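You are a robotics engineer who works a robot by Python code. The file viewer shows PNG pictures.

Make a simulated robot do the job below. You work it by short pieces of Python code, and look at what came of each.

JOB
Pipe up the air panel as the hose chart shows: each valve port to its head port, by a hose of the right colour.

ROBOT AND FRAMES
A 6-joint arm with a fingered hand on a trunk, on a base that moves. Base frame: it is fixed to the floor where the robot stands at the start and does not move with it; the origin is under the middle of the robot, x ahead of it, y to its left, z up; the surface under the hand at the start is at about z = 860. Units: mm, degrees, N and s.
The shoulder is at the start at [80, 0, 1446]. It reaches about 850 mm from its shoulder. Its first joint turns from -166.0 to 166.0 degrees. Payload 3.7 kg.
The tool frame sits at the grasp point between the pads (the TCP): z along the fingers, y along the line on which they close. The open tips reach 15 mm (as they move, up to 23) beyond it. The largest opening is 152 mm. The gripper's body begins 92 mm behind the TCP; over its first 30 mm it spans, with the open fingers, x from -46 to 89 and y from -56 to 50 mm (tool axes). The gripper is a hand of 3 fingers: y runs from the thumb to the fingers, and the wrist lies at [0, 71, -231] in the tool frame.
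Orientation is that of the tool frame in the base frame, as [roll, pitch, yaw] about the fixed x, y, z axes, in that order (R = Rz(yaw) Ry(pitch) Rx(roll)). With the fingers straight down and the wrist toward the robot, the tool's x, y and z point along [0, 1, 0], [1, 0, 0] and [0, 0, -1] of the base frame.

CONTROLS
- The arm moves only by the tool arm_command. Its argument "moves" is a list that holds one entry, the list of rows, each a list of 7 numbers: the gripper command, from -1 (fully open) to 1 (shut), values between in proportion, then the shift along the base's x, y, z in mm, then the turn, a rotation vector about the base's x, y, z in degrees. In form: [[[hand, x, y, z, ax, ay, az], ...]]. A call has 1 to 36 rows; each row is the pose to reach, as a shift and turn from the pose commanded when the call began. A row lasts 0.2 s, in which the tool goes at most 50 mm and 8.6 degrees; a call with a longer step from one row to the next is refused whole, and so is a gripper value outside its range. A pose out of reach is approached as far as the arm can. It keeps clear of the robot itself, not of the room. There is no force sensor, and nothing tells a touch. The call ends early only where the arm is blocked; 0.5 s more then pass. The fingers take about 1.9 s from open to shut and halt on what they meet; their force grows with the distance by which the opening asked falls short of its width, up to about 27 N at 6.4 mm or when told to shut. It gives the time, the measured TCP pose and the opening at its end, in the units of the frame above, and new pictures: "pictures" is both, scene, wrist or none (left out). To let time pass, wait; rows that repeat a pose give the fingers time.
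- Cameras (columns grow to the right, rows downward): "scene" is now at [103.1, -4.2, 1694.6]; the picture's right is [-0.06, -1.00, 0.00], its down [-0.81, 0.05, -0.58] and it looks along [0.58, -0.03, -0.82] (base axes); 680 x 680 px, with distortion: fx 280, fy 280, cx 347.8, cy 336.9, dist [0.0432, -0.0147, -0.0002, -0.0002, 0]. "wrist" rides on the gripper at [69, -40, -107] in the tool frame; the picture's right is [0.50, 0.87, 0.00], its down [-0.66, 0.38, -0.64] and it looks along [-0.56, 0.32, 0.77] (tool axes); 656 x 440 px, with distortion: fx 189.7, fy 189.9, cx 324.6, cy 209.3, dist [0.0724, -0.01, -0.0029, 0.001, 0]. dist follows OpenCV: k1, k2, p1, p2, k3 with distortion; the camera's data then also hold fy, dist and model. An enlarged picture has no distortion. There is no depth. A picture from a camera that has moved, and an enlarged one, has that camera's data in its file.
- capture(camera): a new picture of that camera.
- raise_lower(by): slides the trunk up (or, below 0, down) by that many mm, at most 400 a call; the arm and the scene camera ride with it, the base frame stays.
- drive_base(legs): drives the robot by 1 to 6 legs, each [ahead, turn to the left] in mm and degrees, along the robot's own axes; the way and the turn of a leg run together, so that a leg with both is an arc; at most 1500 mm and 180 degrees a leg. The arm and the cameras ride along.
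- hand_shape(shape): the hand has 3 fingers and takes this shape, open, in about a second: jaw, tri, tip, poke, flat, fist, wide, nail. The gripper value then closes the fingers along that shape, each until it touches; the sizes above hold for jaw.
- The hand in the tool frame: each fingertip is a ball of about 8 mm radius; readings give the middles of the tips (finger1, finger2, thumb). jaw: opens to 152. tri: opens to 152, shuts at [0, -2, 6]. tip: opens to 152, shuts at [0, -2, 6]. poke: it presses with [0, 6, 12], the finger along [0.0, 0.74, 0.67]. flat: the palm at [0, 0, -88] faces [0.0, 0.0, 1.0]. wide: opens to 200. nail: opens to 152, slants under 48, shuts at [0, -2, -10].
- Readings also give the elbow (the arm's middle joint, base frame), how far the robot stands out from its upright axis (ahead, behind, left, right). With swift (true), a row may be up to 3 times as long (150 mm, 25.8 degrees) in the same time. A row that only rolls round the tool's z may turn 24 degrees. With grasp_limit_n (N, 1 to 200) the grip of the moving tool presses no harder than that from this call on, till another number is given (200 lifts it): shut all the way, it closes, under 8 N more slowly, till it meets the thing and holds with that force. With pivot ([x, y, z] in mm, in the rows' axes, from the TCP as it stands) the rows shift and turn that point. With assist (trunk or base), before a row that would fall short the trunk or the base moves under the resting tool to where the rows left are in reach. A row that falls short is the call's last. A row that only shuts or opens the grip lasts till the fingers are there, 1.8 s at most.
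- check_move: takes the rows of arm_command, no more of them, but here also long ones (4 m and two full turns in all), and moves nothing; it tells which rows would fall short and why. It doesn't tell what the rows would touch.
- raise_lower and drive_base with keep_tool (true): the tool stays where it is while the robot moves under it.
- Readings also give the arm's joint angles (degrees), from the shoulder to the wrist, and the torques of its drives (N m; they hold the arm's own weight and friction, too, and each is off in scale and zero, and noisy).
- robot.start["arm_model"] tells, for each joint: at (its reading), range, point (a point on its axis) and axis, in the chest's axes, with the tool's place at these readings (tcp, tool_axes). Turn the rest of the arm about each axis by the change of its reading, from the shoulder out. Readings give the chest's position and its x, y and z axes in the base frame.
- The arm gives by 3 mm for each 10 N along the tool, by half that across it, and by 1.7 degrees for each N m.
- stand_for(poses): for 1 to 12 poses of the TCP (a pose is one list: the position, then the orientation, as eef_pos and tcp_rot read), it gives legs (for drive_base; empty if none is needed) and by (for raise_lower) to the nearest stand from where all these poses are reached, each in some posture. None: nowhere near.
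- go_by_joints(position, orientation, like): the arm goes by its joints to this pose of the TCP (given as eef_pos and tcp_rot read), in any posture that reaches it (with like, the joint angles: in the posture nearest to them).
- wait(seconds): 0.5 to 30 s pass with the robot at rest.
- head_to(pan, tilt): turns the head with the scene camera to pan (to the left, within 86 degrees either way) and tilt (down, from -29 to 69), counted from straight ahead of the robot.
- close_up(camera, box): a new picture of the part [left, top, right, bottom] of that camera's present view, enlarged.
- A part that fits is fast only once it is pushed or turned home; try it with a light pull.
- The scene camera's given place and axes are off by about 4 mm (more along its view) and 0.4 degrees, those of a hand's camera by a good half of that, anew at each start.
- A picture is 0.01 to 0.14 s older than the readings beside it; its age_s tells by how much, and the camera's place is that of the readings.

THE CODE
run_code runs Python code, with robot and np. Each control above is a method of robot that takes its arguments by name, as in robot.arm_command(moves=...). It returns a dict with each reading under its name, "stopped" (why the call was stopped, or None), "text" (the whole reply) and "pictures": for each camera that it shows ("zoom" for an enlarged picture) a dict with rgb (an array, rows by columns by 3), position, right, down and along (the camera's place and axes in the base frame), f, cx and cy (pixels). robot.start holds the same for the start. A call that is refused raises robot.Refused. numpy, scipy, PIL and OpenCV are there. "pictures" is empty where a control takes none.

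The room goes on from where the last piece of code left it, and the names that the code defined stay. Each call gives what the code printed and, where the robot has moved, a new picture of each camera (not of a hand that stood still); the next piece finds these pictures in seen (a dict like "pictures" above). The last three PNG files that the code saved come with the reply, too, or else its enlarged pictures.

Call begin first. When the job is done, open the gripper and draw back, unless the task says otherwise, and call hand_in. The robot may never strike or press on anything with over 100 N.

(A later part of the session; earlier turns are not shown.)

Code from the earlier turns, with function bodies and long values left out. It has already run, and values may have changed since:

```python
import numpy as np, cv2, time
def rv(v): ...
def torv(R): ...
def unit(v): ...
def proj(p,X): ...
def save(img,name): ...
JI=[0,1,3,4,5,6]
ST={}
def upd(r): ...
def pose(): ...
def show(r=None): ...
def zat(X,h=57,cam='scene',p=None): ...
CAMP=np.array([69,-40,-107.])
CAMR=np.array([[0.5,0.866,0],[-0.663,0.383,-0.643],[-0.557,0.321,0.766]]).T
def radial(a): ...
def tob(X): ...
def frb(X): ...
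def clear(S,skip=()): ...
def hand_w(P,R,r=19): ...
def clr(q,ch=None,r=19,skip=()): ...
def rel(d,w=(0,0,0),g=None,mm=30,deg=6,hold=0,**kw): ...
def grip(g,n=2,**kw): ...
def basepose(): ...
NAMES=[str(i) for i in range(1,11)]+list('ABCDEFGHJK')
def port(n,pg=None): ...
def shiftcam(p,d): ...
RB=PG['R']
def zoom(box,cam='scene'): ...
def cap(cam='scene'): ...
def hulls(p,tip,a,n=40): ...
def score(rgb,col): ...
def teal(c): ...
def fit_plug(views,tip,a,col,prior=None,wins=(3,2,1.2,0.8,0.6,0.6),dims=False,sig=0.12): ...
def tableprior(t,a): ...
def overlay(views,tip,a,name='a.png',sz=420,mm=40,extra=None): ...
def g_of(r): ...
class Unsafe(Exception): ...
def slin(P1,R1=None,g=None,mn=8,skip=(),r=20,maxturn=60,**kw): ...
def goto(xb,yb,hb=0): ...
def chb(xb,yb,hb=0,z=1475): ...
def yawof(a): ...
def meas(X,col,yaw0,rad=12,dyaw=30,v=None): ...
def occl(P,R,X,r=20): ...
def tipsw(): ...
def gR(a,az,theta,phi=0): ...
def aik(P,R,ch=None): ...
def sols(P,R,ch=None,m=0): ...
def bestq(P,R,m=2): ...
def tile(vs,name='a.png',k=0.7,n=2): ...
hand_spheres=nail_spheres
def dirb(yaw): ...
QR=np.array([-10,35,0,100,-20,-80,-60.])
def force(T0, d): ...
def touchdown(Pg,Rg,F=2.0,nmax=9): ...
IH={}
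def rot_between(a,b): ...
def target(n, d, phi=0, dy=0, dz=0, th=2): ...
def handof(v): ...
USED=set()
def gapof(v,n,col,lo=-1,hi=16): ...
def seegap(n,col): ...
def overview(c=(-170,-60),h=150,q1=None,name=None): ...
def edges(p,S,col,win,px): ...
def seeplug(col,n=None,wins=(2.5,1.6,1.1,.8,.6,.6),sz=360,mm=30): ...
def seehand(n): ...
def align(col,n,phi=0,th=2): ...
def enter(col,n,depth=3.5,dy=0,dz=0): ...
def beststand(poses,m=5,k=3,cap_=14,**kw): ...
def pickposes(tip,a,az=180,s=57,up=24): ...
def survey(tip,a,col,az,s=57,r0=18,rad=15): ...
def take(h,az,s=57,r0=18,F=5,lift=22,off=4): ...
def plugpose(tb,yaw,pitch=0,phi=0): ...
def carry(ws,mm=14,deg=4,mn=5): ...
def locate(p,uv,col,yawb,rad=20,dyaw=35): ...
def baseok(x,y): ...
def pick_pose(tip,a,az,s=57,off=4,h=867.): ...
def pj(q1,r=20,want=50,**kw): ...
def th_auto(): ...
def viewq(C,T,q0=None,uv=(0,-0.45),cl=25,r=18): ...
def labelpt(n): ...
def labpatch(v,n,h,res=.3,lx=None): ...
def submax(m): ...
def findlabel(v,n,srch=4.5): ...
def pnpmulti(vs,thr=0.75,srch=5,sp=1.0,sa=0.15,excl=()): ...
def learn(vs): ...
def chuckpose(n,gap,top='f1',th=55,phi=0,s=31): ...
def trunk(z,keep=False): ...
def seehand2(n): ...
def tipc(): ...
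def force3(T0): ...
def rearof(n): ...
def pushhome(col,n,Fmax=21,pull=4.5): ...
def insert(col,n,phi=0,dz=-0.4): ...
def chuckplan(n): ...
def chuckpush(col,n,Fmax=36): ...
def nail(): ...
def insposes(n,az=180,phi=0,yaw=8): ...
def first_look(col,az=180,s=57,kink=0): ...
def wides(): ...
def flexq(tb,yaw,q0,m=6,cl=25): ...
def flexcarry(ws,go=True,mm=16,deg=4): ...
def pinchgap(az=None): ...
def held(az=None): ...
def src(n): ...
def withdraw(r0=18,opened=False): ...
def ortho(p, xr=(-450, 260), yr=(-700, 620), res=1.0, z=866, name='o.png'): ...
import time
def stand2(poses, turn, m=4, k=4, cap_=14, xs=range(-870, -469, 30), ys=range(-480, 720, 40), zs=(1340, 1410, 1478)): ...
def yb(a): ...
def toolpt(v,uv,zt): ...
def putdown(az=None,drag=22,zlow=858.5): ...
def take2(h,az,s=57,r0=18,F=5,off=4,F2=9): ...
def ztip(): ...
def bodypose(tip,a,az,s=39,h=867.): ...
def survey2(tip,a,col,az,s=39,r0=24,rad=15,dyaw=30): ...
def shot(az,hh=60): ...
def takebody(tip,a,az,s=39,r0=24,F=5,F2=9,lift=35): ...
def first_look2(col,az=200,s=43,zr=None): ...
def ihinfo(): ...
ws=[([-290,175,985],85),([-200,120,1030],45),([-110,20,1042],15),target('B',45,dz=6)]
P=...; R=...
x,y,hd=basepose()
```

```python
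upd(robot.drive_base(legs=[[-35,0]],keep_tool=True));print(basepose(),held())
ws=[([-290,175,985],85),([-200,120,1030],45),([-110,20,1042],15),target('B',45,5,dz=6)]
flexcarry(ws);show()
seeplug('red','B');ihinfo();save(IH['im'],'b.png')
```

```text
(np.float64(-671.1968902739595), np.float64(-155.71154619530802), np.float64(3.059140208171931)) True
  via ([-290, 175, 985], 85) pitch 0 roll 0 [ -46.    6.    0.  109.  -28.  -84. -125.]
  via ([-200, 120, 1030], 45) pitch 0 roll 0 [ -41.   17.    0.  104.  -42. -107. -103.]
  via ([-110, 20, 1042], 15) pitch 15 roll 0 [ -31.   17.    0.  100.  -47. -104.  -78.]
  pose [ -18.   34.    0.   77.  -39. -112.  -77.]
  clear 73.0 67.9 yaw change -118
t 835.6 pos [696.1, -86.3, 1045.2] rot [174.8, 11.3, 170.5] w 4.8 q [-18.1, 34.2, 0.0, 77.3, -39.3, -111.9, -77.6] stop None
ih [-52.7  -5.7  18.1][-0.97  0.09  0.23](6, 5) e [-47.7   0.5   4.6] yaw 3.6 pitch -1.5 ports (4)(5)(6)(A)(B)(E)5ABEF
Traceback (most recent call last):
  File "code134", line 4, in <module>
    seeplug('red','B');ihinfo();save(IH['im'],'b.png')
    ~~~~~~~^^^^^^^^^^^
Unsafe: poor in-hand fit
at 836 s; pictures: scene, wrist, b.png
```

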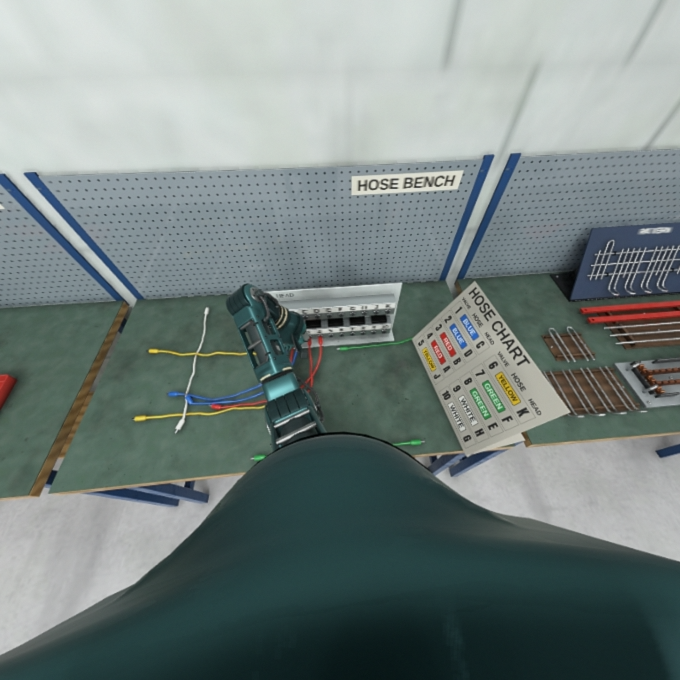

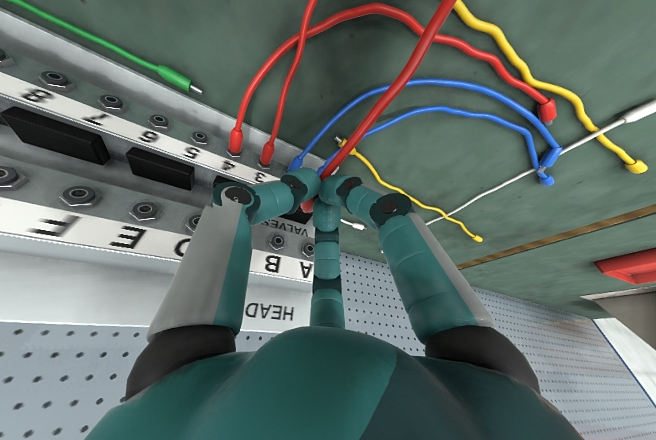

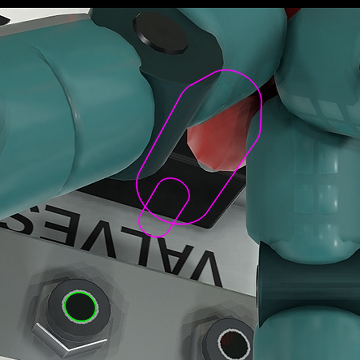

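```python
code='''
def tpose(tip,a,az,th,s=28,phi=0,dz=0.,r=17.2):
    # two side fingers pinch the sleeve s behind the tip; finger az stands off on top
    R=gR(a,az,th,phi);X=tip-s*unit(a)+[0,0,dz]
    return X-R@(-radial(az)*r/2+[0,0,6]),R
'''
open('lib40.py','w').write(code);exec(code)
U=RB[:,0]
for th in (45,55):
  for az in (30,270):
    P,R=tpose(port('B')+11.7*U,U,az,th);P2,R2=tpose(port('7')+11.7*U,U,az,th)
    print(th,az,{k:round(x) for k,x in clear(hand_w(P,R,17)).items() if x<30},{k:round(x) for k,x in clear(hand_w(P2,R2,17)).items() if x<30},'occl',[round(occl(P,R,port('B')+d*U,17),1) for d in (11.7,0,-8,-16)])
    for yw in (60,90,120):
        tp=frb([-300,190,867]);ps=[tpose(tp,dirb(yw),az,th),tpose(tp+[0,0,50],dirb(yw),az,th),tpose(port('B')-45*U,U,az,th),tpose(port('B')+25*U,U,az,th)]
        o=beststand(ps,m=4,k=2,xs=range(-990,-469,40),ys=range(-480,600,60),zs=(1200,1270,1340,1410,1478))
        print('  ',yw,o)
```

```text
45 30 {'hblock': -4, 'hports': -2} {'hblock': 12, 'vblock': -4, 'coil': 10, 'hports': 17, 'vports': -2} occl [np.float64(-0.5), np.float64(2.4), np.float64(3.4), np.float64(2.8)]
   60 [(-670, -180, 1410, 16, 0, [[-37, 5, 91, 39, -90, 26], [-37, 5, 101, 40, -99, 32], [-12, 21, 105, 29, -96, 69], [-10, 32, 86, 30, -90, 64]]), (-670, -180, 1478, 28, 0, [[-37, 7, 74, 40, -79, 16], [-37, 5, 87, 39, -87, 23], [-12, 17, 95, 29, -85, 63], [-10, 29, 76, 30, -79, 57]])]
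   90 [(-630, -240, 1478, 16, 0, [[-40, 24, 47, 37, -88, -10], [-40, 20, 65, 37, -99, -2], [-22, 14, 100, 24, -82, 72], [-19, 25, 83, 26, -78, 66]]), (-590, -240, 1478, 16, 0, [[-44, 17, 59, 38, -89, -4], [-44, 14, 74, 38, -99, 3], [-25, 8, 109, 22, -83, 75], [-21, 18, 94, 25, -80, 70]])]
   120 [(-470, -300, 1478, 10, 0, [[-59, 35, 26, 33, -86, -24], [-59, 27, 54, 34, -102, -14], [-48, -2, 121, 8, -80, 96], [-39, 6, 111, 14, -80, 87]]), (-550, -240, 1478, 6, 0, [[-46, 36, 25, 27, -91, -34], [-46, 27, 54, 29, -109, -25], [-28, 2, 116, 20, -83, 78], [-23, 12, 103, 23, -82, 73]])]
45 270 {'hblock': -4, 'hports': -2} {'hblock': 12, 'vblock': -4, 'coil': 10, 'hports': 17, 'vports': -2} occl [np.float64(-0.6), np.float64(2.4), np.float64(3.4), np.float64(2.8)]
   60 [(-670, -120, 1410, 16, 0, [[-31, -15, 94, 98, -29, 78], [-31, -16, 107, 79, -29, 100], [-15, 5, 111, -27, -34, -155], [-12, 16, 95, -26, -29, -156]]), (-710, -180, 1340, 17, 0, [[-38, -6, 102, 64, -25, 116], [-38, -5, 112, 47, -31, 136], [-22, 19, 108, -31, -46, -155], [-19, 29, 91, -31, -39, -153]])]
   90 [(-670, -180, 1340, 17, 0, [[-24, 3, 92, 82, -66, 98], [-24, 4, 102, 78, -68, 109], [-25, 13, 116, -33, -50, -155], [-21, 23, 101, -31, -43, -155]]), (-670, -180, 1410, 24, 0, [[-24, 6, 74, 89, -65, 80], [-24, 4, 87, 84, -66, 93], [-25, 8, 106, -42, -38, -142], [-21, 19, 91, -41, -32, -142]])]
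   120 [(-670, -180, 1340, 16, 0, [[-22, 27, 58, 84, -98, 84], [-22, 25, 71, 86, -99, 96], [-25, 13, 116, -33, -50, -155], [-21, 23, 101, -31, -43, -155]]), (-710, -180, 1340, 15, 0, [[-20, 37, 39, 83, -99, 75], [-20, 33, 57, 85, -100, 89], [-22, 19, 108, -31, -46, -155], [-19, 29, 91, -31, -39, -153]])]
55 30 {'hblock': 0, 'hports': 1} {'hblock': 23, 'vblock': 0, 'coil': 12, 'hports': 23, 'vports': 1} occl [np.float64(1.6), np.float64(4.2), np.float64(2.6), np.float64(2.7)]
   60 [(-670, -180, 1340, 15, 0, [[-35, 0, 106, 44, -92, 25], [-35, 2, 115, 45, -100, 33], [-13, 21, 117, 27, -98, 69], [-11, 30, 99, 28, -92, 64]]), (-670, -180, 1410, 26, 0, [[-35, 0, 91, 44, -81, 15], [-35, 0, 102, 44, -89, 22], [-13, 15, 109, 26, -86, 63], [-11, 25, 92, 28, -81, 58]])]
   90 [(-670, -180, 1478, 14, 0, [[-26, 23, 42, 40, -89, -30], [-26, 18, 63, 41, -101, -20], [-13, 11, 99, 28, -73, 57], [-11, 23, 81, 30, -69, 52]]), (-630, -180, 1478, 14, 0, [[-29, 15, 56, 41, -92, -25], [-29, 11, 73, 42, -101, -16], [-15, 5, 107, 26, -74, 59], [-12, 16, 92, 28, -72, 55]])]
   120 [(-510, -240, 1478, 9, 0, [[-46, 28, 35, 35, -92, -40], [-46, 21, 59, 37, -106, -29], [-37, -9, 122, 11, -69, 80], [-29, 1, 112, 17, -70, 72]]), (-470, -240, 1478, 9, 0, [[-50, 20, 49, 38, -95, -33], [-50, 15, 67, 39, -106, -24], [-43, -14, 126, 6, -67, 86], [-33, -5, 118, 14, -70, 76]])]
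55 270 {'hblock': 0, 'hports': 1} {'hblock': 23, 'vblock': 0, 'coil': 12, 'hports': 23, 'vports': 1} occl [np.float64(1.5), np.float64(4.1), np.float64(2.6), np.float64(2.7)]
   60 [(-670, -120, 1340, 17, 0, [[-28, -19, 104, 106, -33, 75], [-28, -19, 116, 89, -32, 94], [-16, 4, 119, -31, -32, -154], [-13, 15, 104, -29, -27, -155]]), (-710, -180, 1270, 16, 0, [[-36, -8, 111, 74, -25, 110], [-36, -7, 121, 54, -30, 132], [-23, 19, 115, -35, -44, -156], [-20, 28, 99, -34, -37, -154]])]
   90 [(-670, -180, 1270, 16, 0, [[-21, 2, 100, 91, -68, 101], [-21, 4, 109, 86, -69, 113], [-26, 14, 123, -36, -48, -156], [-22, 23, 109, -34, -41, -155]]), (-670, -180, 1340, 23, 0, [[-21, 3, 84, 97, -69, 85], [-21, 2, 96, 92, -68, 97], [-26, 8, 115, -47, -37, -141], [-22, 18, 100, -46, -31, -140]])]
   120 [(-670, -180, 1270, 15, 0, [[-19, 26, 66, 95, -100, 93], [-19, 26, 77, 97, -99, 104], [-26, 14, 123, -36, -48, -156], [-22, 23, 109, -34, -41, -155]]), (-630, -180, 1270, 16, 0, [[-21, 19, 78, 96, -98, 97], [-21, 19, 88, 97, -97, 108], [-30, 9, 131, -39, -52, -156], [-24, 18, 117, -35, -45, -156]])]
at 836 s; pictures: none, as the robot has not moved
```

```python
IH['t']=np.array([-53,-6,8.]);IH['a']=radial(180)
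flexcarry([([-130,30,1042],15),([-210,120,1020],45),([-270,185,960],70),([-280,195,915],72)])
tip,a,v=putdown(drag=22,zlow=874.5);grip(g_of(24));rel([0,0,30]);print(tob(tip),yb(a));show()
v=zat(tip-24*a,90,'wrist');save(v['rgb'],'a.png')
```

```text
via ([-130, 30, 1042], 15) pitch 30 roll 0 [ -34.   11.    0.  103.  -49. -100.  -72.]
  via ([-210, 120, 1020], 45) pitch 0 roll -15 [ -50.   21.    0.   90.  -59. -109. -103.]
  via ([-270, 185, 960], 70) pitch 0 roll 0 [ -51.   16.    0.   91.  -38.  -93. -113.]
  via ([-280, 195, 915], 72) pitch 0 roll 0 [ -52.   15.    0.   82.  -38.  -85. -107.]
  clear 70.0 47.0 yaw change 75
[[-290.1   180.36  867.  ]] 71.85914020817197
t 854.3 pos [507.2, 94.8, 930.3] rot [179.7, 0.2, -115.0] w 31.7 q [-51.4, 11.7, 0.0, 88.6, -37.5, -87.0, -109.9] stop None
at 854 s; pictures: scene, wrist, a.png
```

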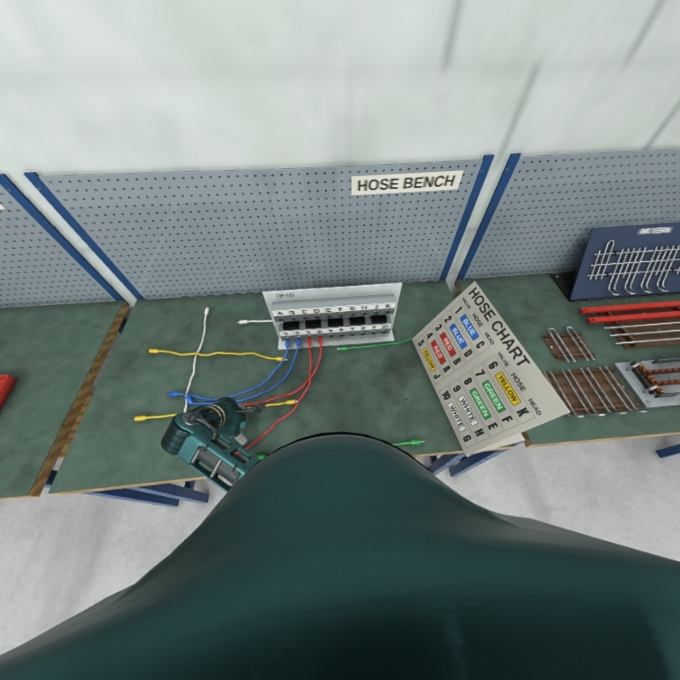

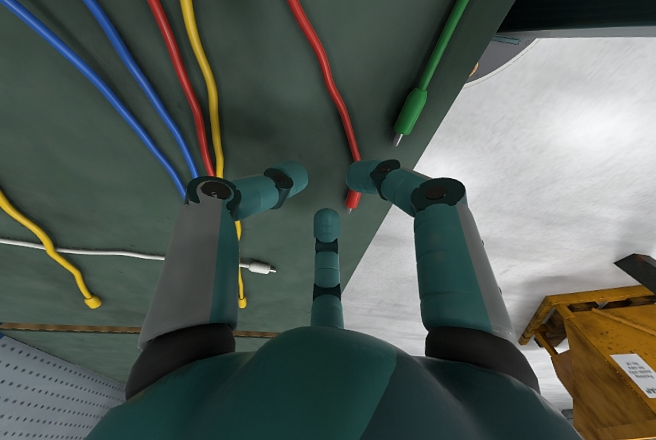

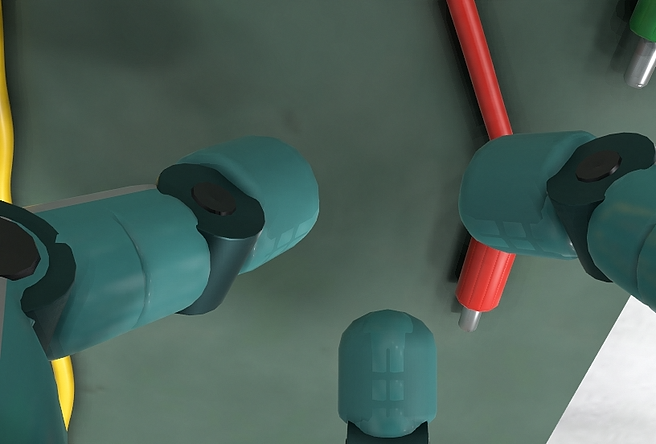

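```python
X=locate(v,(483,280),'red',110,rad=20,dyaw=35);print(X)
tip,a=X[0],X[1];print(tob(tip),yb(a))
U=RB[:,0]
for th in (45,50,55):
    ps=[tpose(tip,a,30,th),tpose(tip+[0,0,50],a,30,th),tpose(port('B')-45*U,U,30,th),tpose(port('B')+25*U,U,30,th)]
    print(th,beststand(ps,m=4,k=3,xs=range(-770,-469,25),ys=range(-400,100,30),zs=(1340,1410,1478)))
```

```text
red b [-350.  193.  867.] yaw 95 0.67
(array([474.69, 166.59, 867.  ]), array([0.03, 1.  , 0.  ]))
[[-350.08  192.96  867.  ]] 95.0
45 [(-670, -250, 1478, 15, 0, [[-42, 29, 39, 36, -87, -15], [-42, 24, 60, 37, -100, -6], [-22, 21, 90, 24, -79, 70], [-18, 32, 70, 27, -73, 63]]), (-645, -250, 1478, 15, 0, [[-44, 24, 49, 37, -89, -11], [-44, 20, 66, 37, -100, -2], [-23, 17, 96, 23, -80, 72], [-19, 28, 78, 26, -75, 66]]), (-620, -250, 1478, 15, 0, [[-47, 19, 56, 37, -90, -7], [-47, 16, 72, 38, -100, 1], [-24, 13, 102, 22, -81, 74], [-21, 24, 85, 25, -77, 68]])]
50 [(-670, -220, 1478, 14, 0, [[-37, 22, 47, 38, -90, -21], [-37, 18, 66, 39, -101, -12], [-18, 16, 95, 25, -76, 64], [-16, 27, 76, 27, -71, 59]]), (-695, -220, 1478, 15, 0, [[-35, 29, 36, 37, -87, -25], [-35, 22, 59, 38, -100, -15], [-17, 20, 89, 26, -74, 62], [-15, 32, 68, 28, -68, 56]]), (-645, -220, 1478, 14, 0, [[-39, 18, 55, 39, -91, -17], [-39, 14, 72, 40, -101, -9], [-20, 12, 100, 24, -77, 66], [-16, 23, 83, 26, -73, 61]])]
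55 [(-670, -220, 1478, 16, 0, [[-35, 22, 44, 41, -88, -27], [-35, 17, 64, 42, -99, -17], [-19, 13, 96, 24, -70, 62], [-16, 24, 78, 27, -66, 56]]), (-645, -220, 1478, 16, 0, [[-37, 17, 52, 42, -89, -23], [-37, 13, 70, 43, -99, -14], [-20, 9, 101, 23, -71, 64], [-17, 20, 85, 26, -67, 58]]), (-620, -220, 1478, 17, 0, [[-40, 13, 59, 43, -89, -20], [-40, 9, 75, 43, -98, -11], [-22, 5, 106, 22, -71, 66], [-18, 16, 91, 25, -69, 60]])]
at 854 s; pictures: none, as the robot has not moved
```

```python
code='''
def hover3(tip,a,Pg,Rg,r=22,ups=(35,55,80)):
    n=np.cross([0,0,1],a);X=np.array([tip-s*a for s in (0,12,24,36,44)])
    for up in ups:
        for _,b,l in sorted([(b*b+l*l,b,l) for b in range(-60,101,10) for l in range(-70,71,10)]):
            P=Pg+[0,0,up]-b*a+l*n
            if occl(P,Rg,X,r)>8:
                xc=((X-P)@Rg-CAMP)@CAMR
                if (np.abs(xc[:,0]/xc[:,2])<1.1).all() and (xc[:,1]/xc[:,2]>-.8).all() and (xc[:,1]/xc[:,2]<.5).all():
                    s=sols(P,Rg,m=2)
                    if s and clr(s[0],r=r)[0]>15: return P
    raise Unsafe('no hover')
def survey3(tip,a,col,az=30,th=55,r0=23,rad=15,dyaw=30,phi=0):
    Pg,Rg=tpose(tip,a,az,th,phi=phi);print('grasp q',bestq(Pg,Rg,1).round())
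    Ph=hover3(tip,a,Pg,Rg,r0)
    if np.linalg.norm(pose()[0]-Ph)>100 or np.linalg.norm(torv(pose()[1]@Rg.T))>25: pj(bestq(Ph,Rg),r=r0,g=g_of(r0))
    slin(Ph,Rg,g=g_of(r0),r=r0,hold=1)
    v=zat(tip-24*a,60,'wrist');t,a2,v=meas(tip-24*a,col,yawof(a),rad=rad,v=v,dyaw=dyaw)
    overlay([v],t,a2,'b.png',sz=360,mm=60)
    return t,a2
'''
open('lib41.py','w').write(code);exec(code)
pj(QR,r=24);goto(-650,-225,0);trunk(1478)
tip,a=survey3(tip,a,'red',rad=20);print(tob(tip),yb(a));show()
```

```text
base [-645.36 -223.78   -2.64]
grasp q [-41.  19.   0.  50.  43. -88. -23.]
plug [476.98 160.68 867.06] b [-347.1   187.37  867.06] yaw 85.4 [(23, 75, 107)] 0.87
[[-347.1   187.37  867.06]] 92.33212480680413
t 872.8 pos [512.4, 116.8, 912.2] rot [144.2, -45.4, 133.4] w 30.1 q [-34.9, 21.0, 0.0, 55.0, 41.0, -96.5, -22.6] stop None
at 873 s; pictures: scene, wrist, b.png
```

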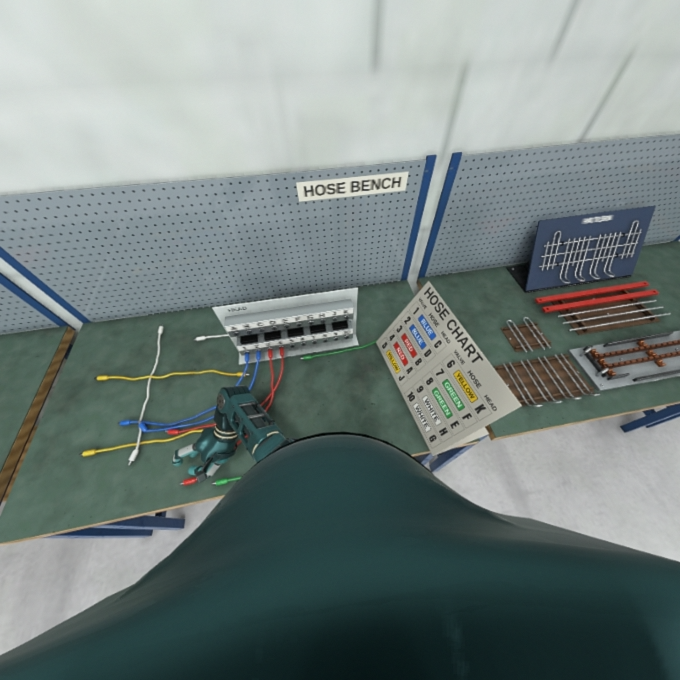

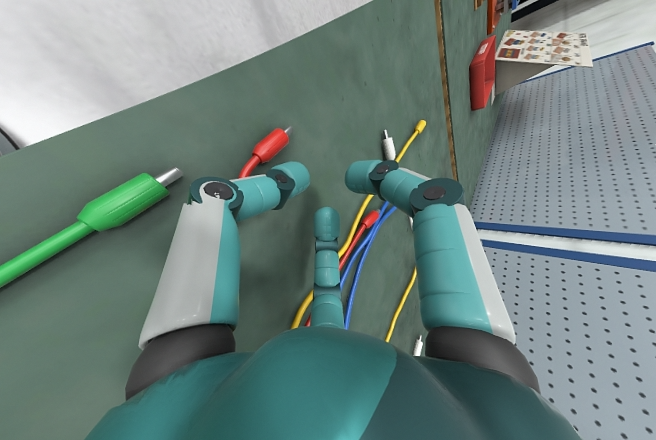

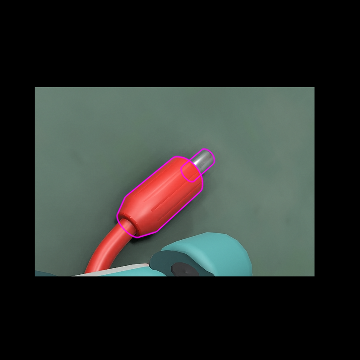

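```python
code='''
def shot3(hh=55): P,R=pose();return zat(P+R@[2,0,14],hh,'wrist')
def taket(tip,a,az=30,th=55,s=28,r0=23,rc=14.5,F=10,lift=35,phi=0):
    Pg,Rg=tpose(tip,a,az,th,s,phi,dz=1.5,r=20);vs=[];IH.clear();IH.update(az=az,th=th,s=s,mode='tilt',rc=rc)
    slin(Pg+[0,0,22],Rg,g=g_of(r0),mm=15,r=r0,mn=1,skip=('table',));touchdown(Pg,Rg);vs.append(shot3())
    r=grip(g_of(rc),n=4,grasp_limit_n=F);print('shut',r['fingertips'],r['grip_width']);vs.append(shot3())
    rel([0,0,10],mm=2.5,hold=1);vs.append(shot3());print('up',ST['fingertips'],ST['grip_width'])
    rel([0,0,lift-10],mm=8,hold=2);vs.append(shot3());print('lifted',ST['fingertips'],ST['grip_width'])
    return vs
'''
open('lib42.py','w').write(code);exec(code)
vs=taket(tip,a);tile(vs,k=.8);show()
```

```text
touch [(880.1, -0.5), (878.8, -0.3), (879.0, -0.0), (879.8, 1.7), (880.1, 2.6)]
shut [[5.8, 3.9, 1.9], [-12.0, 7.0, 4.6], [0.3, -13.0, 5.3]] 14.9
up [[9.0, 5.3, 4.0], [-13.2, 6.6, 6.5], [-0.2, -14.1, 6.0]] 13.9
lifted [[12.3, 7.0, 4.5], [-14.3, 7.5, 6.8], [0.0, -15.0, 5.8]] 14.6
t 883.1 pos [474.4, 134.3, 913.7] rot [145.3, -44.9, 130.1] w 14.6 q [-40.4, 13.9, 0.0, 67.2, 42.9, -95.3, -12.9] stop None
at 883 s; pictures: scene, wrist, a.png
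```

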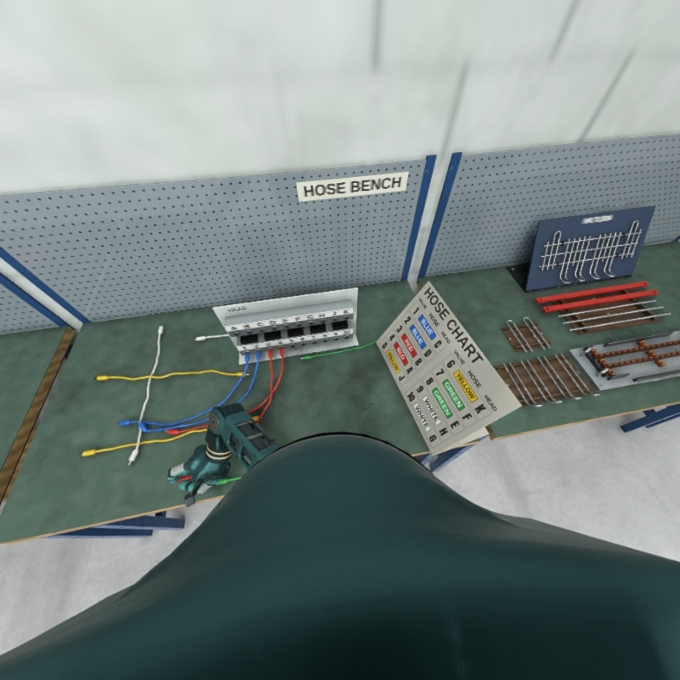

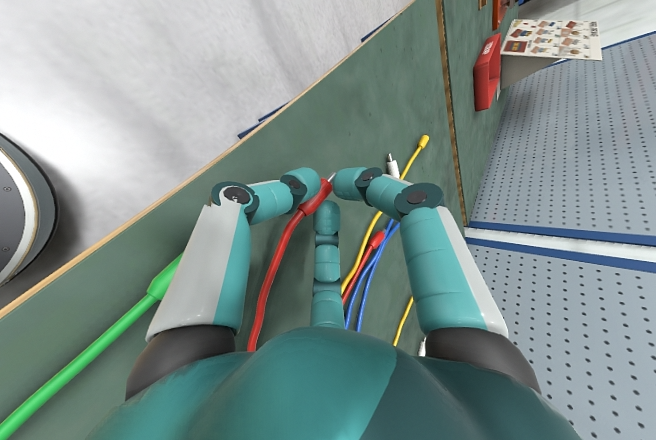

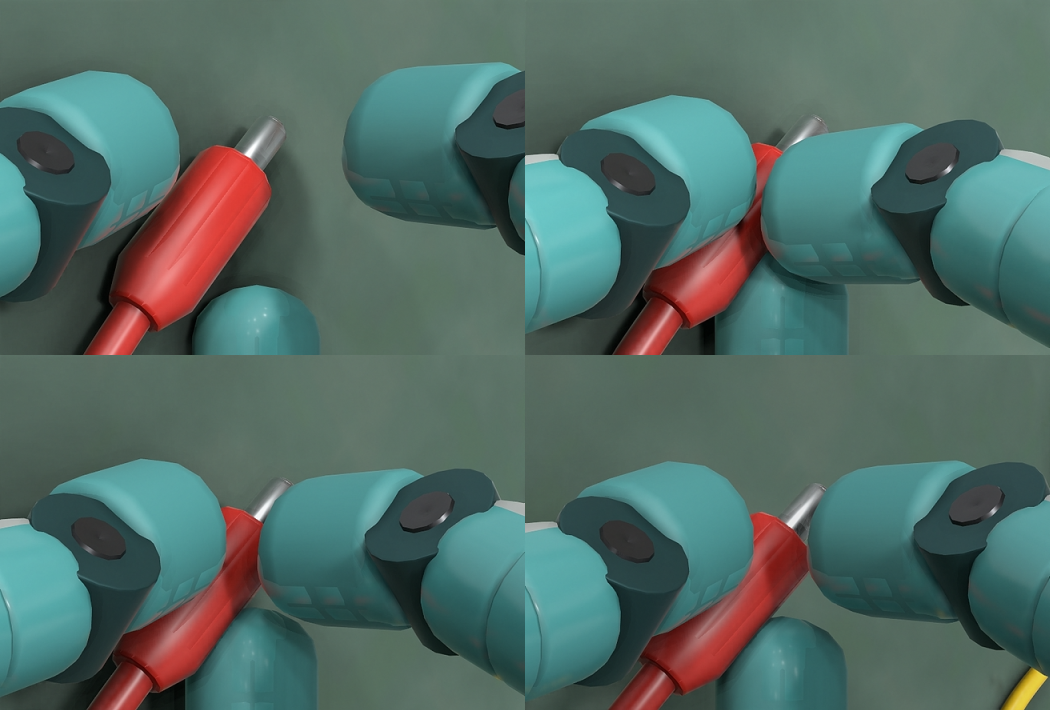

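```python
code='''
def hframe():
    # plug-forward, plug-left and plug-up of the nominal tilted grasp, in tool axes
    R=gR(np.array([1.,0,0]),IH['az'],IH['th'],0);return R[0],R[1],R[2]
def ihtxt(t=None,a=None):
    t=IH['t'] if t is None else t;a=IH['a'] if a is None else a;f,l,u=hframe();c=-radial(IH['az'])*7.8+[0,0,6];s=(t-c)@f/(a@f);X=t-s*a-c
    return f's {s:.1f} left {X@l:.1f} up {X@u:.1f} yaw {np.degrees(np.arcsin(a@l)):.1f} pitch {np.degrees(np.arcsin(a@u)):.1f}'
def pinchup(t,a):
    f,l,u=hframe();c=-radial(IH['az'])*7.8+[0,0,6];s=(t-c)@f/(a@f);return (t-s*a-c)@u
'''
open('lib43.py','w').write(code);exec(code)
v=vs[0];P,R=handof(v);t,a_,info=fit_plug([v],tip,a,'red',prior=tableprior);t0,a0=R.T@(t-P),R.T@a_;print(ihtxt(t0,a0),info,tob(t))
ims=[]
for v in vs[2:]:
  P,R=handof(v)
  for sg in (5,.5):
    pr=lambda t,a:np.array([(pinchup(R.T@(t-P),R.T@a)-(-3))/sg])
    t,a_,info=fit_plug([v],P+R@t0,R@a0,'red',prior=pr,wins=(4,3,2,1.2,.8,.6,.6));print(sg,ihtxt(R.T@(t-P),R.T@a_),info,(R.T@(t-P)).round(1))
    im=np.clip(v['rgb']*1.2,0,255).astype(np.uint8)
    for hl in hulls(v,t,a_): cv2.polylines(im,[np.round(hl*16).astype(np.int32)],True,(255,0,255),1,cv2.LINE_AA,4)
    for u in v['edge']: cv2.circle(im,(int(u[0]),int(u[1])),2,(255,255,0),-1)
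    ims.append(im)
tile(ims,k=1)
```

```text
s 25.9 left 0.4 up -6.9 yaw -0.9 pitch -0.6 [(22, 74, 108)] [[-346.6   186.35  867.86]]
5 s 23.6 left -1.2 up -7.1 yaw 26.6 pitch 34.1 [(10, 21, 113)] [10.4 -4.8 16. ]
0.5 s 25.2 left 2.2 up -2.9 yaw 1.0 pitch -2.2 [(8, 21, 107)] [ 4.4 -0.6 28.8]
5 s 26.8 left 2.0 up -2.3 yaw -15.4 pitch -14.5 [(8, 34, 96)] [-3.3  3.9 31.6]
0.5 s 27.0 left 1.7 up -2.8 yaw -15.1 pitch -14.0 [(10, 33, 96)] [-3.5  4.1 32. ]
at 883 s; pictures: a.png
```

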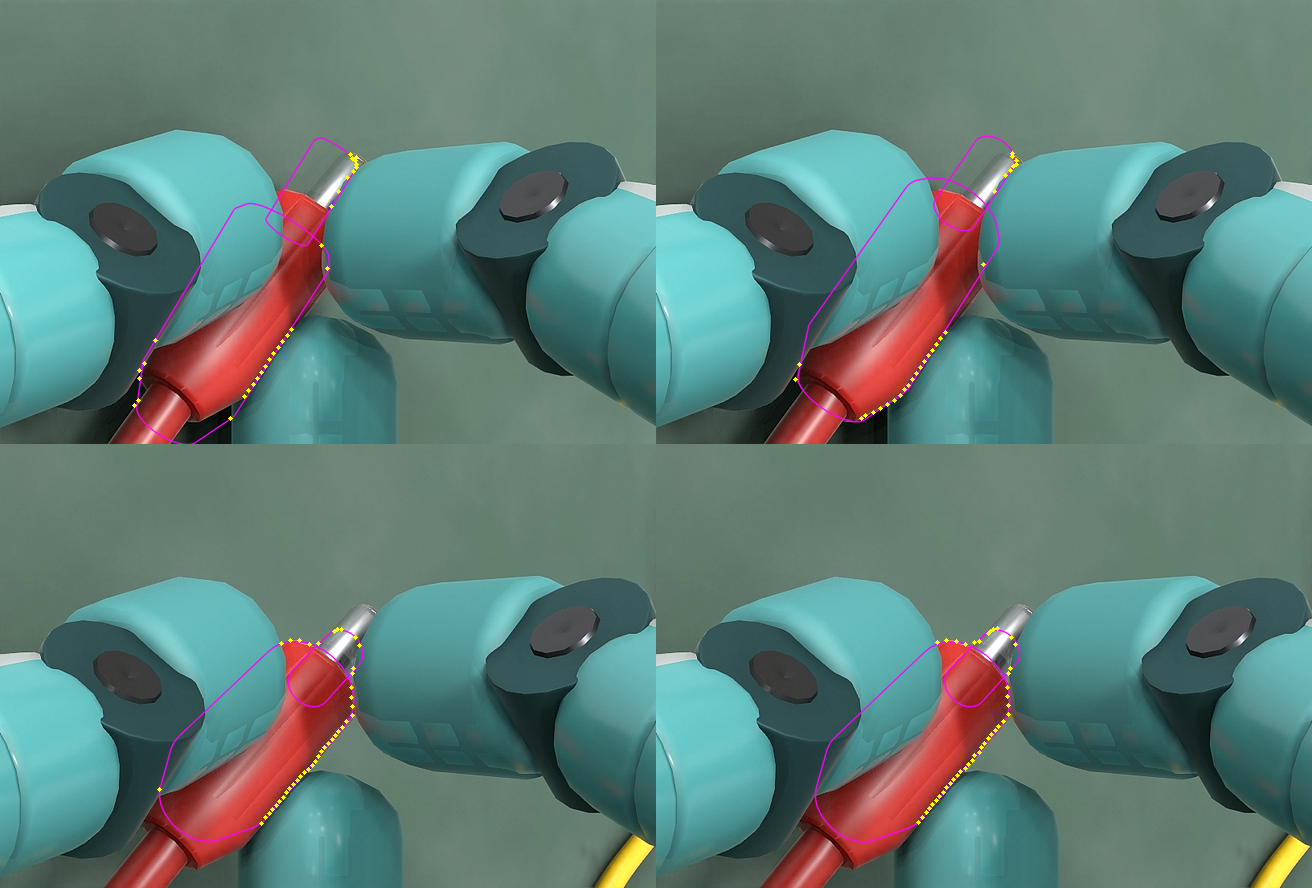

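```python
code='''
def feel(F=2.5,nmax=10,step=1.):
    T0=np.array(ST['joint torques']);log=[]
    for i in range(nmax):
        rel([0,0,-step],hold=1);f=force(T0,np.array([0,0,1.]));log.append((round(float(np.sort(tipsw()[:,2])[:2].mean()),1),round(float(f),1)))
        if f>F: break
    print('feel',log);return T0
'''
open('lib44.py','w').write(code);exec(code)
rel([0,0,-32],mm=6,hold=1);T0=np.array(ST['joint torques'])
r=grip(g_of(19),n=5,grasp_limit_n=200);print(r['fingertips']);vs=[shot3()]
feel(F=4);vs.append(shot3())
r=grip(g_of(14.5),n=8,grasp_limit_n=10);print('shut',r['fingertips'],r['grip_width'],force(T0,np.array([0,0,1.])));vs.append(shot3())
rel([0,0,10],mm=2.5,hold=1);rel([0,0,25],mm=8,hold=2);vs.append(shot3());print('lifted',ST['fingertips'],ST['grip_width'])
tile(vs,k=.8)
v=vs[1];P,R=handof(v);t,a_,info=fit_plug([v],tip,a,'red',prior=tableprior);t0,a0=R.T@(t-P),R.T@a_;print(ihtxt(t0,a0),info,tob(t))
```

```text
[[16.5, 9.7, 6.4], [-16.9, 10.2, 6.3], [0.3, -18.8, 6.6]]
feel [(872.2, -0.2), (870.1, 0.0), (870.0, 0.2), (868.8, 4.1)]
shut [[9.7, 5.6, 3.8], [-12.2, 7.9, 4.7], [-0.1, -14.7, 4.6]] 16.3 0.11268803141180922
lifted [[10.2, 4.9, 3.2], [-13.2, 7.4, 5.5], [-0.1, -14.7, 4.6]] 15.9
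s 28.7 left -0.6 up -5.2 yaw -1.3 pitch -0.8 [(24, 58, 107)] [[-346.87  188.62  866.83]]
at 894 s; pictures: scene, wrist, a.png
```

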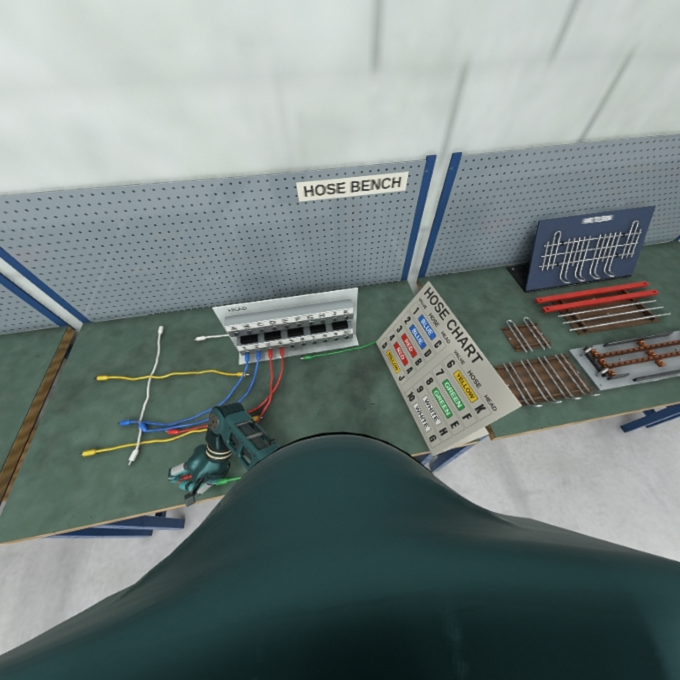

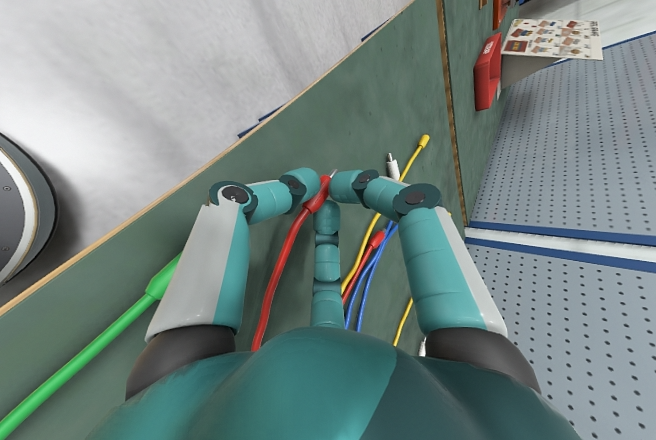

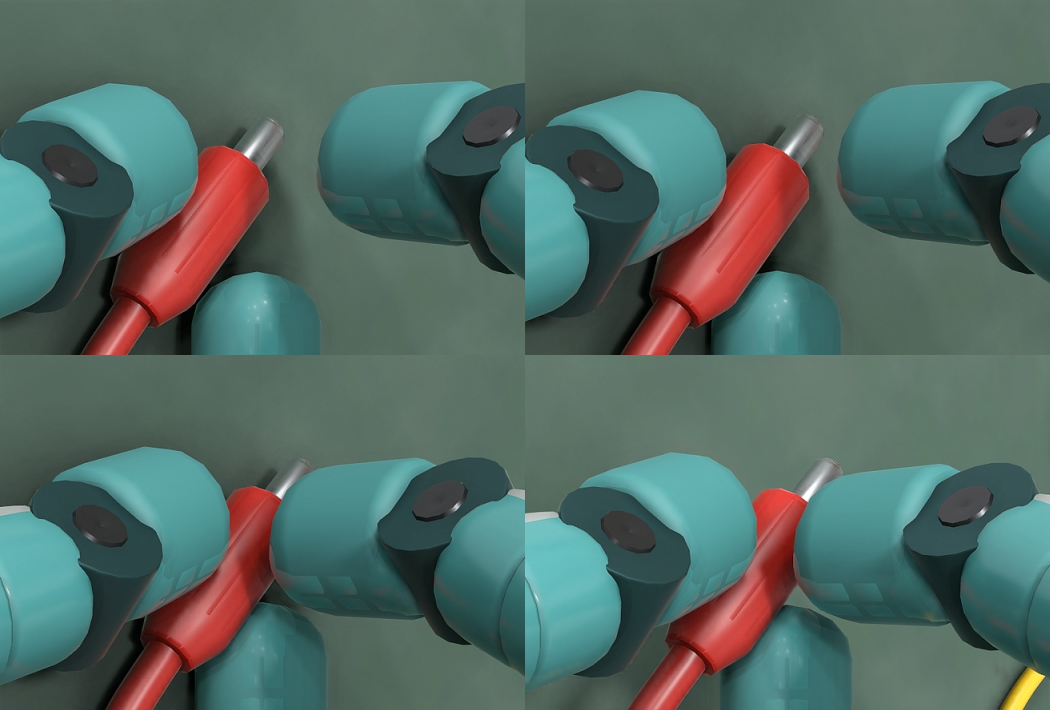

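```python
code='''
if '_edges0' not in globals(): _edges0=edges
def edges(p,S,col,win,px):
    off,ok=_edges0(p,S,col,win,px)
    if 'front' in p:
        H,W=p['front'].shape
        for d in (-3,0,3):
            u=np.round(S[:,12:14]+(off[:,None]+d)*S[:,10:12]).astype(int);ok&=~p['front'][np.clip(u[:,1],0,H-1),np.clip(u[:,0],0,W-1)]
    return off,ok
def frontmask(v,col,tips=None):
    # pixels of the two fingers next to the camera (finger1 and thumb)
    P,R=handof(v);T=np.array(ST['fingertips'] if tips is None else tips);M=np.zeros(v['rgb'].shape[:2],np.uint8)
    for k,i0 in ((0,0),(2,18)):
        S=hand_spheres(np.hypot(*T[k][:2]))[i0:i0+5];S=np.vstack([S[i]+(S[i+1]-S[i])*t for i in range(4) for t in (0,.5)])
        for s in S:
            X=P+R@s[:3];u=proj(v,X);cv2.circle(M,(int(u[0]),int(u[1])),int((s[3]+2.5)*v['f']/((X-v['position'])@v['along'])),1,-1)
    c=v['rgb'].astype(float);f=(M>0)&teal(c)
    f=cv2.morphologyEx(f.astype(np.uint8),cv2.MORPH_CLOSE,np.ones((15,15),np.uint8));f=cv2.morphologyEx(f,cv2.MORPH_OPEN,np.ones((5,5),np.uint8))
    v['front']=cv2.dilate(f,np.ones((5,5),np.uint8))>0;return v['front']
def ihpose(s,left,up,yaw,pitch):
    f,l,u=hframe();c=-radial(IH['az'])*7.8+[0,0,6];y,p=np.radians(yaw),np.radians(pitch)
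    a=unit(f*np.sqrt(1-np.sin(y)**2-np.sin(p)**2)+l*np.sin(y)+u*np.sin(p));return c+l*left+u*up+s*a,a
def ihpar(t,a):
    f,l,u=hframe();c=-radial(IH['az'])*7.8+[0,0,6];s=(t-c)@f/(a@f);X=t-s*a-c
    return np.array([s,X@l,X@u,np.degrees(np.arcsin(a@l)),np.degrees(np.arcsin(a@u))])
def colmask(v,col):
    c=v['rgb'].astype(float)
    if col=='white': m=np.clip((c.min(2)-120)/30,0,1)*((c.max(2)-c.min(2))<45)
    else: m=np.clip((score(c,col)-.15)/.2,0,1)
    return m
def coarse(v,col,x0,k=3):
    P,R=handof(v);m=colmask(v,col)-.5;m[v['front']]=0;m=cv2.resize(m.astype(np.float32),None,fx=1/k,fy=1/k,interpolation=cv2.INTER_AREA)
    def sc(x):
        t,a=ihpose(*x);M=np.zeros(m.shape,np.uint8);cv2.fillConvexPoly(M,np.round(hulls(v,P+R@t,R@a,14)[1]/k*16).astype(np.int32),255,cv2.LINE_AA,4)
        return -(m*M).sum()/255*k*k*(140/v['f'])**2+((x[1]-LEFT0)/.5)**2+((x[2]-x0[2])/1.5)**2+(x[3]/6)**2
    from scipy.optimize import minimize
    c=sorted([(sc(x),tuple(x)) for x in (np.array(x0)+[ds,0,0,dy,dp] for ds in (-4,-2,0,2,4) for dy in (-8,0,8) for dp in range(-24,25,8))])
    best=min((minimize(sc,x,method='Nelder-Mead',options=dict(initial_simplex=np.vstack([x,np.array(x)+np.diag([1.5,.5,1,3,3])]),maxfev=140,xatol=.1,fatol=.3)) for _,x in c[:2]),key=lambda r:r.fun)
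    return best.x
LEFT0=-0.3
def tprior(P,R):
    def pr(t,a):
        x=ihpar(R.T@(t-P),R.T@a);return np.array([(x[1]-LEFT0)/.35,(x[2]-IH['up0'])/.7])
    return pr
def drawfit(v,t,a,n=None,gain=1.2):
    im=np.clip(v['rgb']*gain,0,255).astype(np.uint8)
    for hl in hulls(v,t,a): cv2.polylines(im,[np.round(hl*16).astype(np.int32)],True,(255,0,255),1,cv2.LINE_AA,4)
    for u in v.get('edge',[]): cv2.circle(im,(int(u[0]),int(u[1])),1,(255,255,0),-1)
    if n is not None:
        c=np.linspace(0,6.283,40);u=proj(v,port(n)+3.5*(np.outer(np.cos(c),RB[:,1])+np.outer(np.sin(c),RB[:,2])));cv2.polylines(im,[np.round(u*16).astype(np.int32)],True,(0,255,0),1,cv2.LINE_AA,4)
    return im
def tfit(v,col,x0=None,tips=None):
    P,R=handof(v);frontmask(v,col,tips)
    if x0 is not None: t,a=ihpose(*coarse(v,col,x0));wins=(1.5,1,.8,.6,.6)
    else: t,a=IH['t'],IH['a'];wins=(2,1.4,1,.8,.6,.6)
    t,a,info=fit_plug([v],P+R@t,R@a,col,prior=tprior(P,R),wins=wins);return R.T@(t-P),R.T@a,info
'''
open('lib45.py','w').write(code);exec(code)
IH['up0']=-4.5;ims=[]
for v in (vs[2],vs[3],shot3(45)):
    t0=time.time();frontmask(v,'red');x=coarse(v,'red',[28,LEFT0,-4.5,0,0]);t,a_,info=tfit(v,'red',[28,LEFT0,-4.5,0,0]);print(x.round(1),ihtxt(t,a_),info,round(time.time()-t0,1))
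    P,R=handof(v);ims.append(drawfit(v,P+R@t,R@a_))
im=v['rgb'].copy();im[v['front']]//=3;ims.append(im);tile(ims,k=1);IH['t'],IH['a']=t,a_
```

```text
[29.  -0.3 -4.2 -1.7 -1.9] s 28.8 left -0.4 up -3.7 yaw -1.9 pitch -1.3 [(11, 35, 106)] 1.7
[29.4 -0.3 -4.6 -0.6  0.7] s 29.7 left -0.6 up -4.3 yaw -0.5 pitch 1.3 [(17, 37, 108)] 1.3
[29.3 -0.3 -4.5 -0.9  0.8] s 30.3 left -0.5 up -4.2 yaw -3.1 pitch -0.3 [(16, 25, 109)] 1.4
at 894 s; pictures: a.png
```

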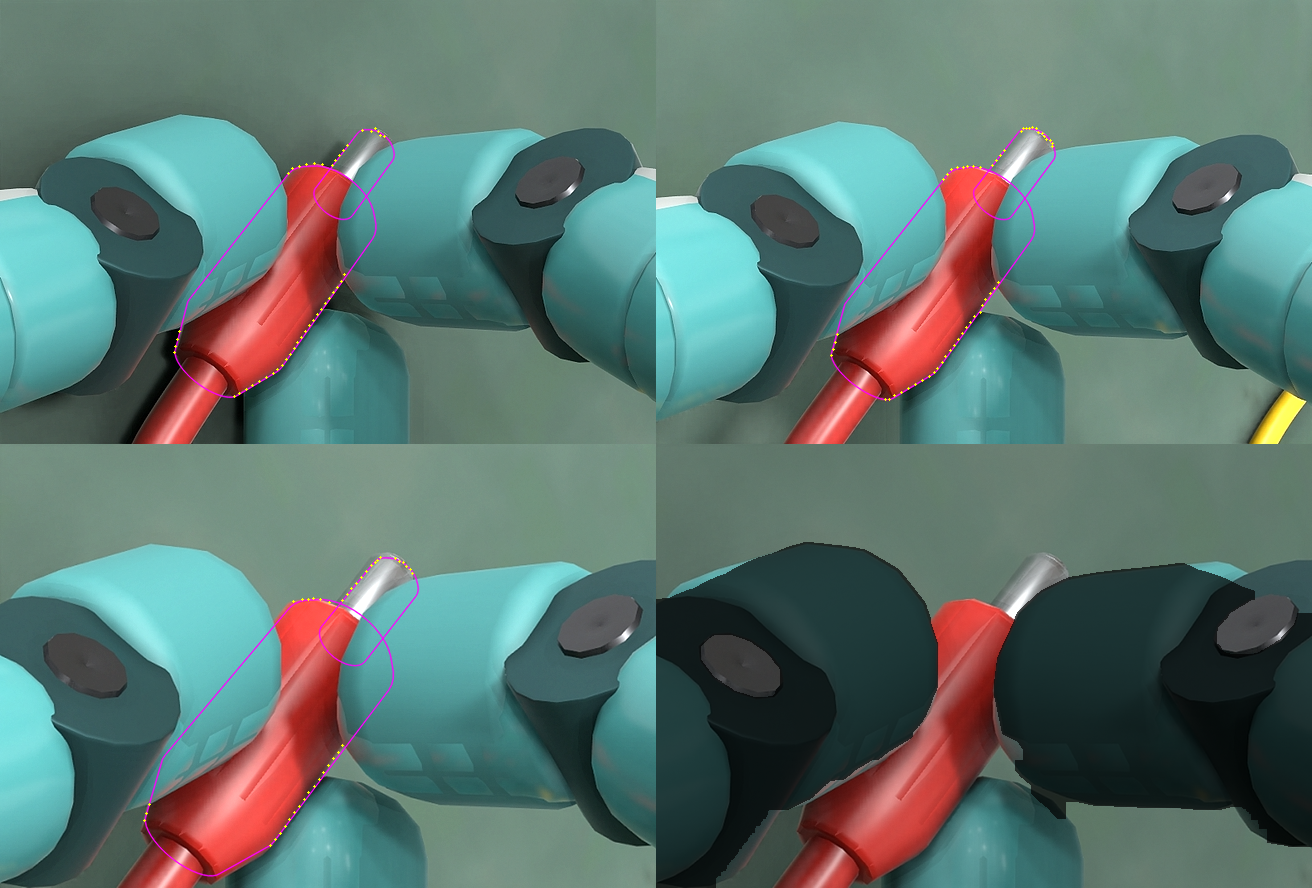

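```python
code='''
if '_held0' not in globals(): _held0,_wides0,_seeplug0=held,wides,seeplug
def tilt(): return IH.get('mode')=='tilt'
def held(az=None):
    if not tilt(): return _held0(az)
    w=cap('wrist');P,R=handof(w);t,a=IH['t'],IH['a'];u=np.round(proj(w,np.array([P+R@(t-s*a) for s in (30,33,36,39)]))).astype(int)
    return colmask(w,IH['col'])[u[:,1],u[:,0]].max()>.5
def wides():
    if not tilt(): return _wides0()
    w=cap('wrist');P,R=handof(w);X=np.array([port(n) for n in NAMES]);fr=((X-w['position'])@w['along'])>30;u=proj(w,X)
    ok=fr&(u[:,0]>15)&(u[:,0]<640)&(u[:,1]>15)&(u[:,1]<425)&np.array([occl(P,R,x,14)>6 for x in X]);out=[]
    for k in range(2):
        if not ok.any(): break
        _,x,y=max((((np.abs(u[:,0]-x)<95)&(np.abs(u[:,1]-y)<58)&ok).sum()-1e-3*np.hypot(x-328,y-190),x,y) for x in range(120,537,16) for y in range(81,360,12))
        out.append(zoom([x-120,y-81,x+120,y+80],'wrist'));ok&=~((np.abs(u[:,0]-x)<105)&(np.abs(u[:,1]-y)<68))
    return out
def seeplug(col,n=None,fresh=False,**kw):
    if not tilt(): return _seeplug0(col,n,**kw)
    w=cap('wrist');P,R=handof(w);v=zat(P+R@(IH['t']-16*IH['a']),56,'wrist',w);names=None
    if n is not None: d,names=pnpmulti([v]+wides(),excl=USED);v=shiftcam(v,d);IH['d']=d
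    x0=ihpar(IH['t'],IH['a']);x0[2]=IH['up0'];t,a,info=tfit(v,col,x0 if fresh else None)
    if not fresh and info[0][1]<27: t,a,info=tfit(v,col,x0)
    Pc,Rc=handof(v);IH.update(t=t,a=a,Pc=Pc,Rc=Rc,v=v,info=info);s='ih '+ihtxt()+str(info[0][:2]);t,a=Pc+Rc@t,Rc@a
    if n is not None:
        e=RB.T@(t-port(n));ab=RB.T@a;IH['e']=e;IH['names']=names
        s+=f" e {e.round(1)} yaw {np.degrees(np.arctan2(ab[1],ab[0])):.1f} pitch {np.degrees(np.arcsin(ab[2])):.1f} ports {''.join(names)}"
    print(s);IH['im']=drawfit(v,t,a,n)
    if info[0][1]<18: save(IH['im'],'b.png');raise Unsafe('poor in-hand fit')
    return t,a
def target(n,d,phi=0,dy=0,dz=0,th=2):
    t,ax=IH['t'],IH['a'];U=RB[:,0];want=rv(-RB[:,1]*th)@U
    R0=gR(want,IH['az'],IH.get('th',0),phi);R=rot_between(R0@ax,want)@R0
    return port(n)-d*U+dy*RB[:,1]+[0,0,dz]-R@t,R
def plugpose(tb,yaw,pitch=0,phi=0):
    want=dirb(yaw);R0=gR(want,IH['az'],IH.get('th',0),phi);R=rot_between(R0@IH['a'],want)@R0
    R=rv(-np.cross([0,0,1],want)*pitch)@R;return frb(tb)-R@IH['t'],R
'''
_pp=plugpose
IH['col']='red';IH['t'],IH['a']=ihpose(29.7,-.5,-4.3,-.5,1.3)
Pold,Rold=_pp([-200,100,1000],40,20,10)
open('lib46.py','w').write(code);exec(code)
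Pn,Rn=plugpose([-200,100,1000],40,20,10);print(Pold-Pn,torv(Rold@Rn.T),(Rold@IH['a']),(Rn@IH['a']))
seeplug('red');print(held())
ws=[([-300,170,985],75),([-200,110,1030],40),([-110,20,1042],12),target('B',45,dz=6,th=0)]
flexcarry(ws,go=False)
```

```text
[-0.04  0.05  0.01] [-0.2  -0.13 -0.09] [0.79 0.51 0.34] [0.79 0.51 0.34]
ih s 29.6 left -0.6 up -4.3 yaw -0.6 pitch 1.4(14, 35)
True
  via ([-300, 170, 985], 75) pitch 0 roll 0 [ -38.    7.    0.   96.   46. -101.   13.]
  via ([-200, 110, 1030], 40) pitch 0 roll 0 [-35.   3.   0. 110.  38. -88.  43.]
  via ([-110, 20, 1042], 12) pitch 0 roll 0 [-30.   5.   0. 110.  26. -79.  62.]
  pose [-24.  11.   0. 102.  23. -74.  66.]
  clear 35.6 54.9 yaw change -92
at 894 s; pictures: 1383_zoom.png
```

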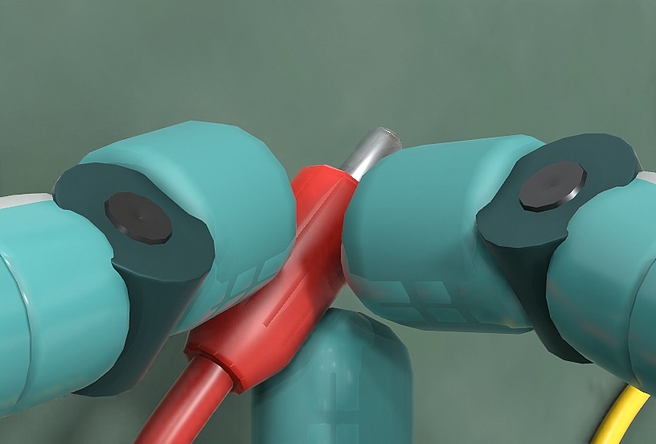

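```python
flexcarry(ws);show();print(ST['fingertips'])
seeplug('red','B');save(IH['im'],'b.png')
```

```text
via ([-300, 170, 985], 75) pitch 0 roll 0 [ -38.    7.    0.   96.   46. -101.   13.]
  via ([-200, 110, 1030], 40) pitch 0 roll 0 [-35.   3.   0. 110.  38. -88.  43.]
  via ([-110, 20, 1042], 12) pitch 0 roll 0 [-30.   5.   0. 110.  26. -79.  62.]
  pose [-24.  11.   0. 102.  23. -74.  66.]
  clear 35.6 54.9 yaw change -92
t 903.6 pos [720.9, -98.1, 1052.8] rot [146.1, -44.1, 37.8] w 15.3 q [-23.5, 11.2, 0.0, 102.1, 23.0, -75.0, 65.4] stop None
[[7.7, 5.4, 2.3], [-13.0, 7.9, 6.5], [-0.6, -14.3, 4.9]]
ih s 29.4 left -0.5 up -4.9 yaw -1.5 pitch 4.3(20, 31) e [-44.7  -2.8   9.2] yaw -0.7 pitch 2.7 ports (1)(10)(2)(6)(7)(8)(9)(B)(C)78AB
at 904 s; pictures: scene, wrist, b.png
```

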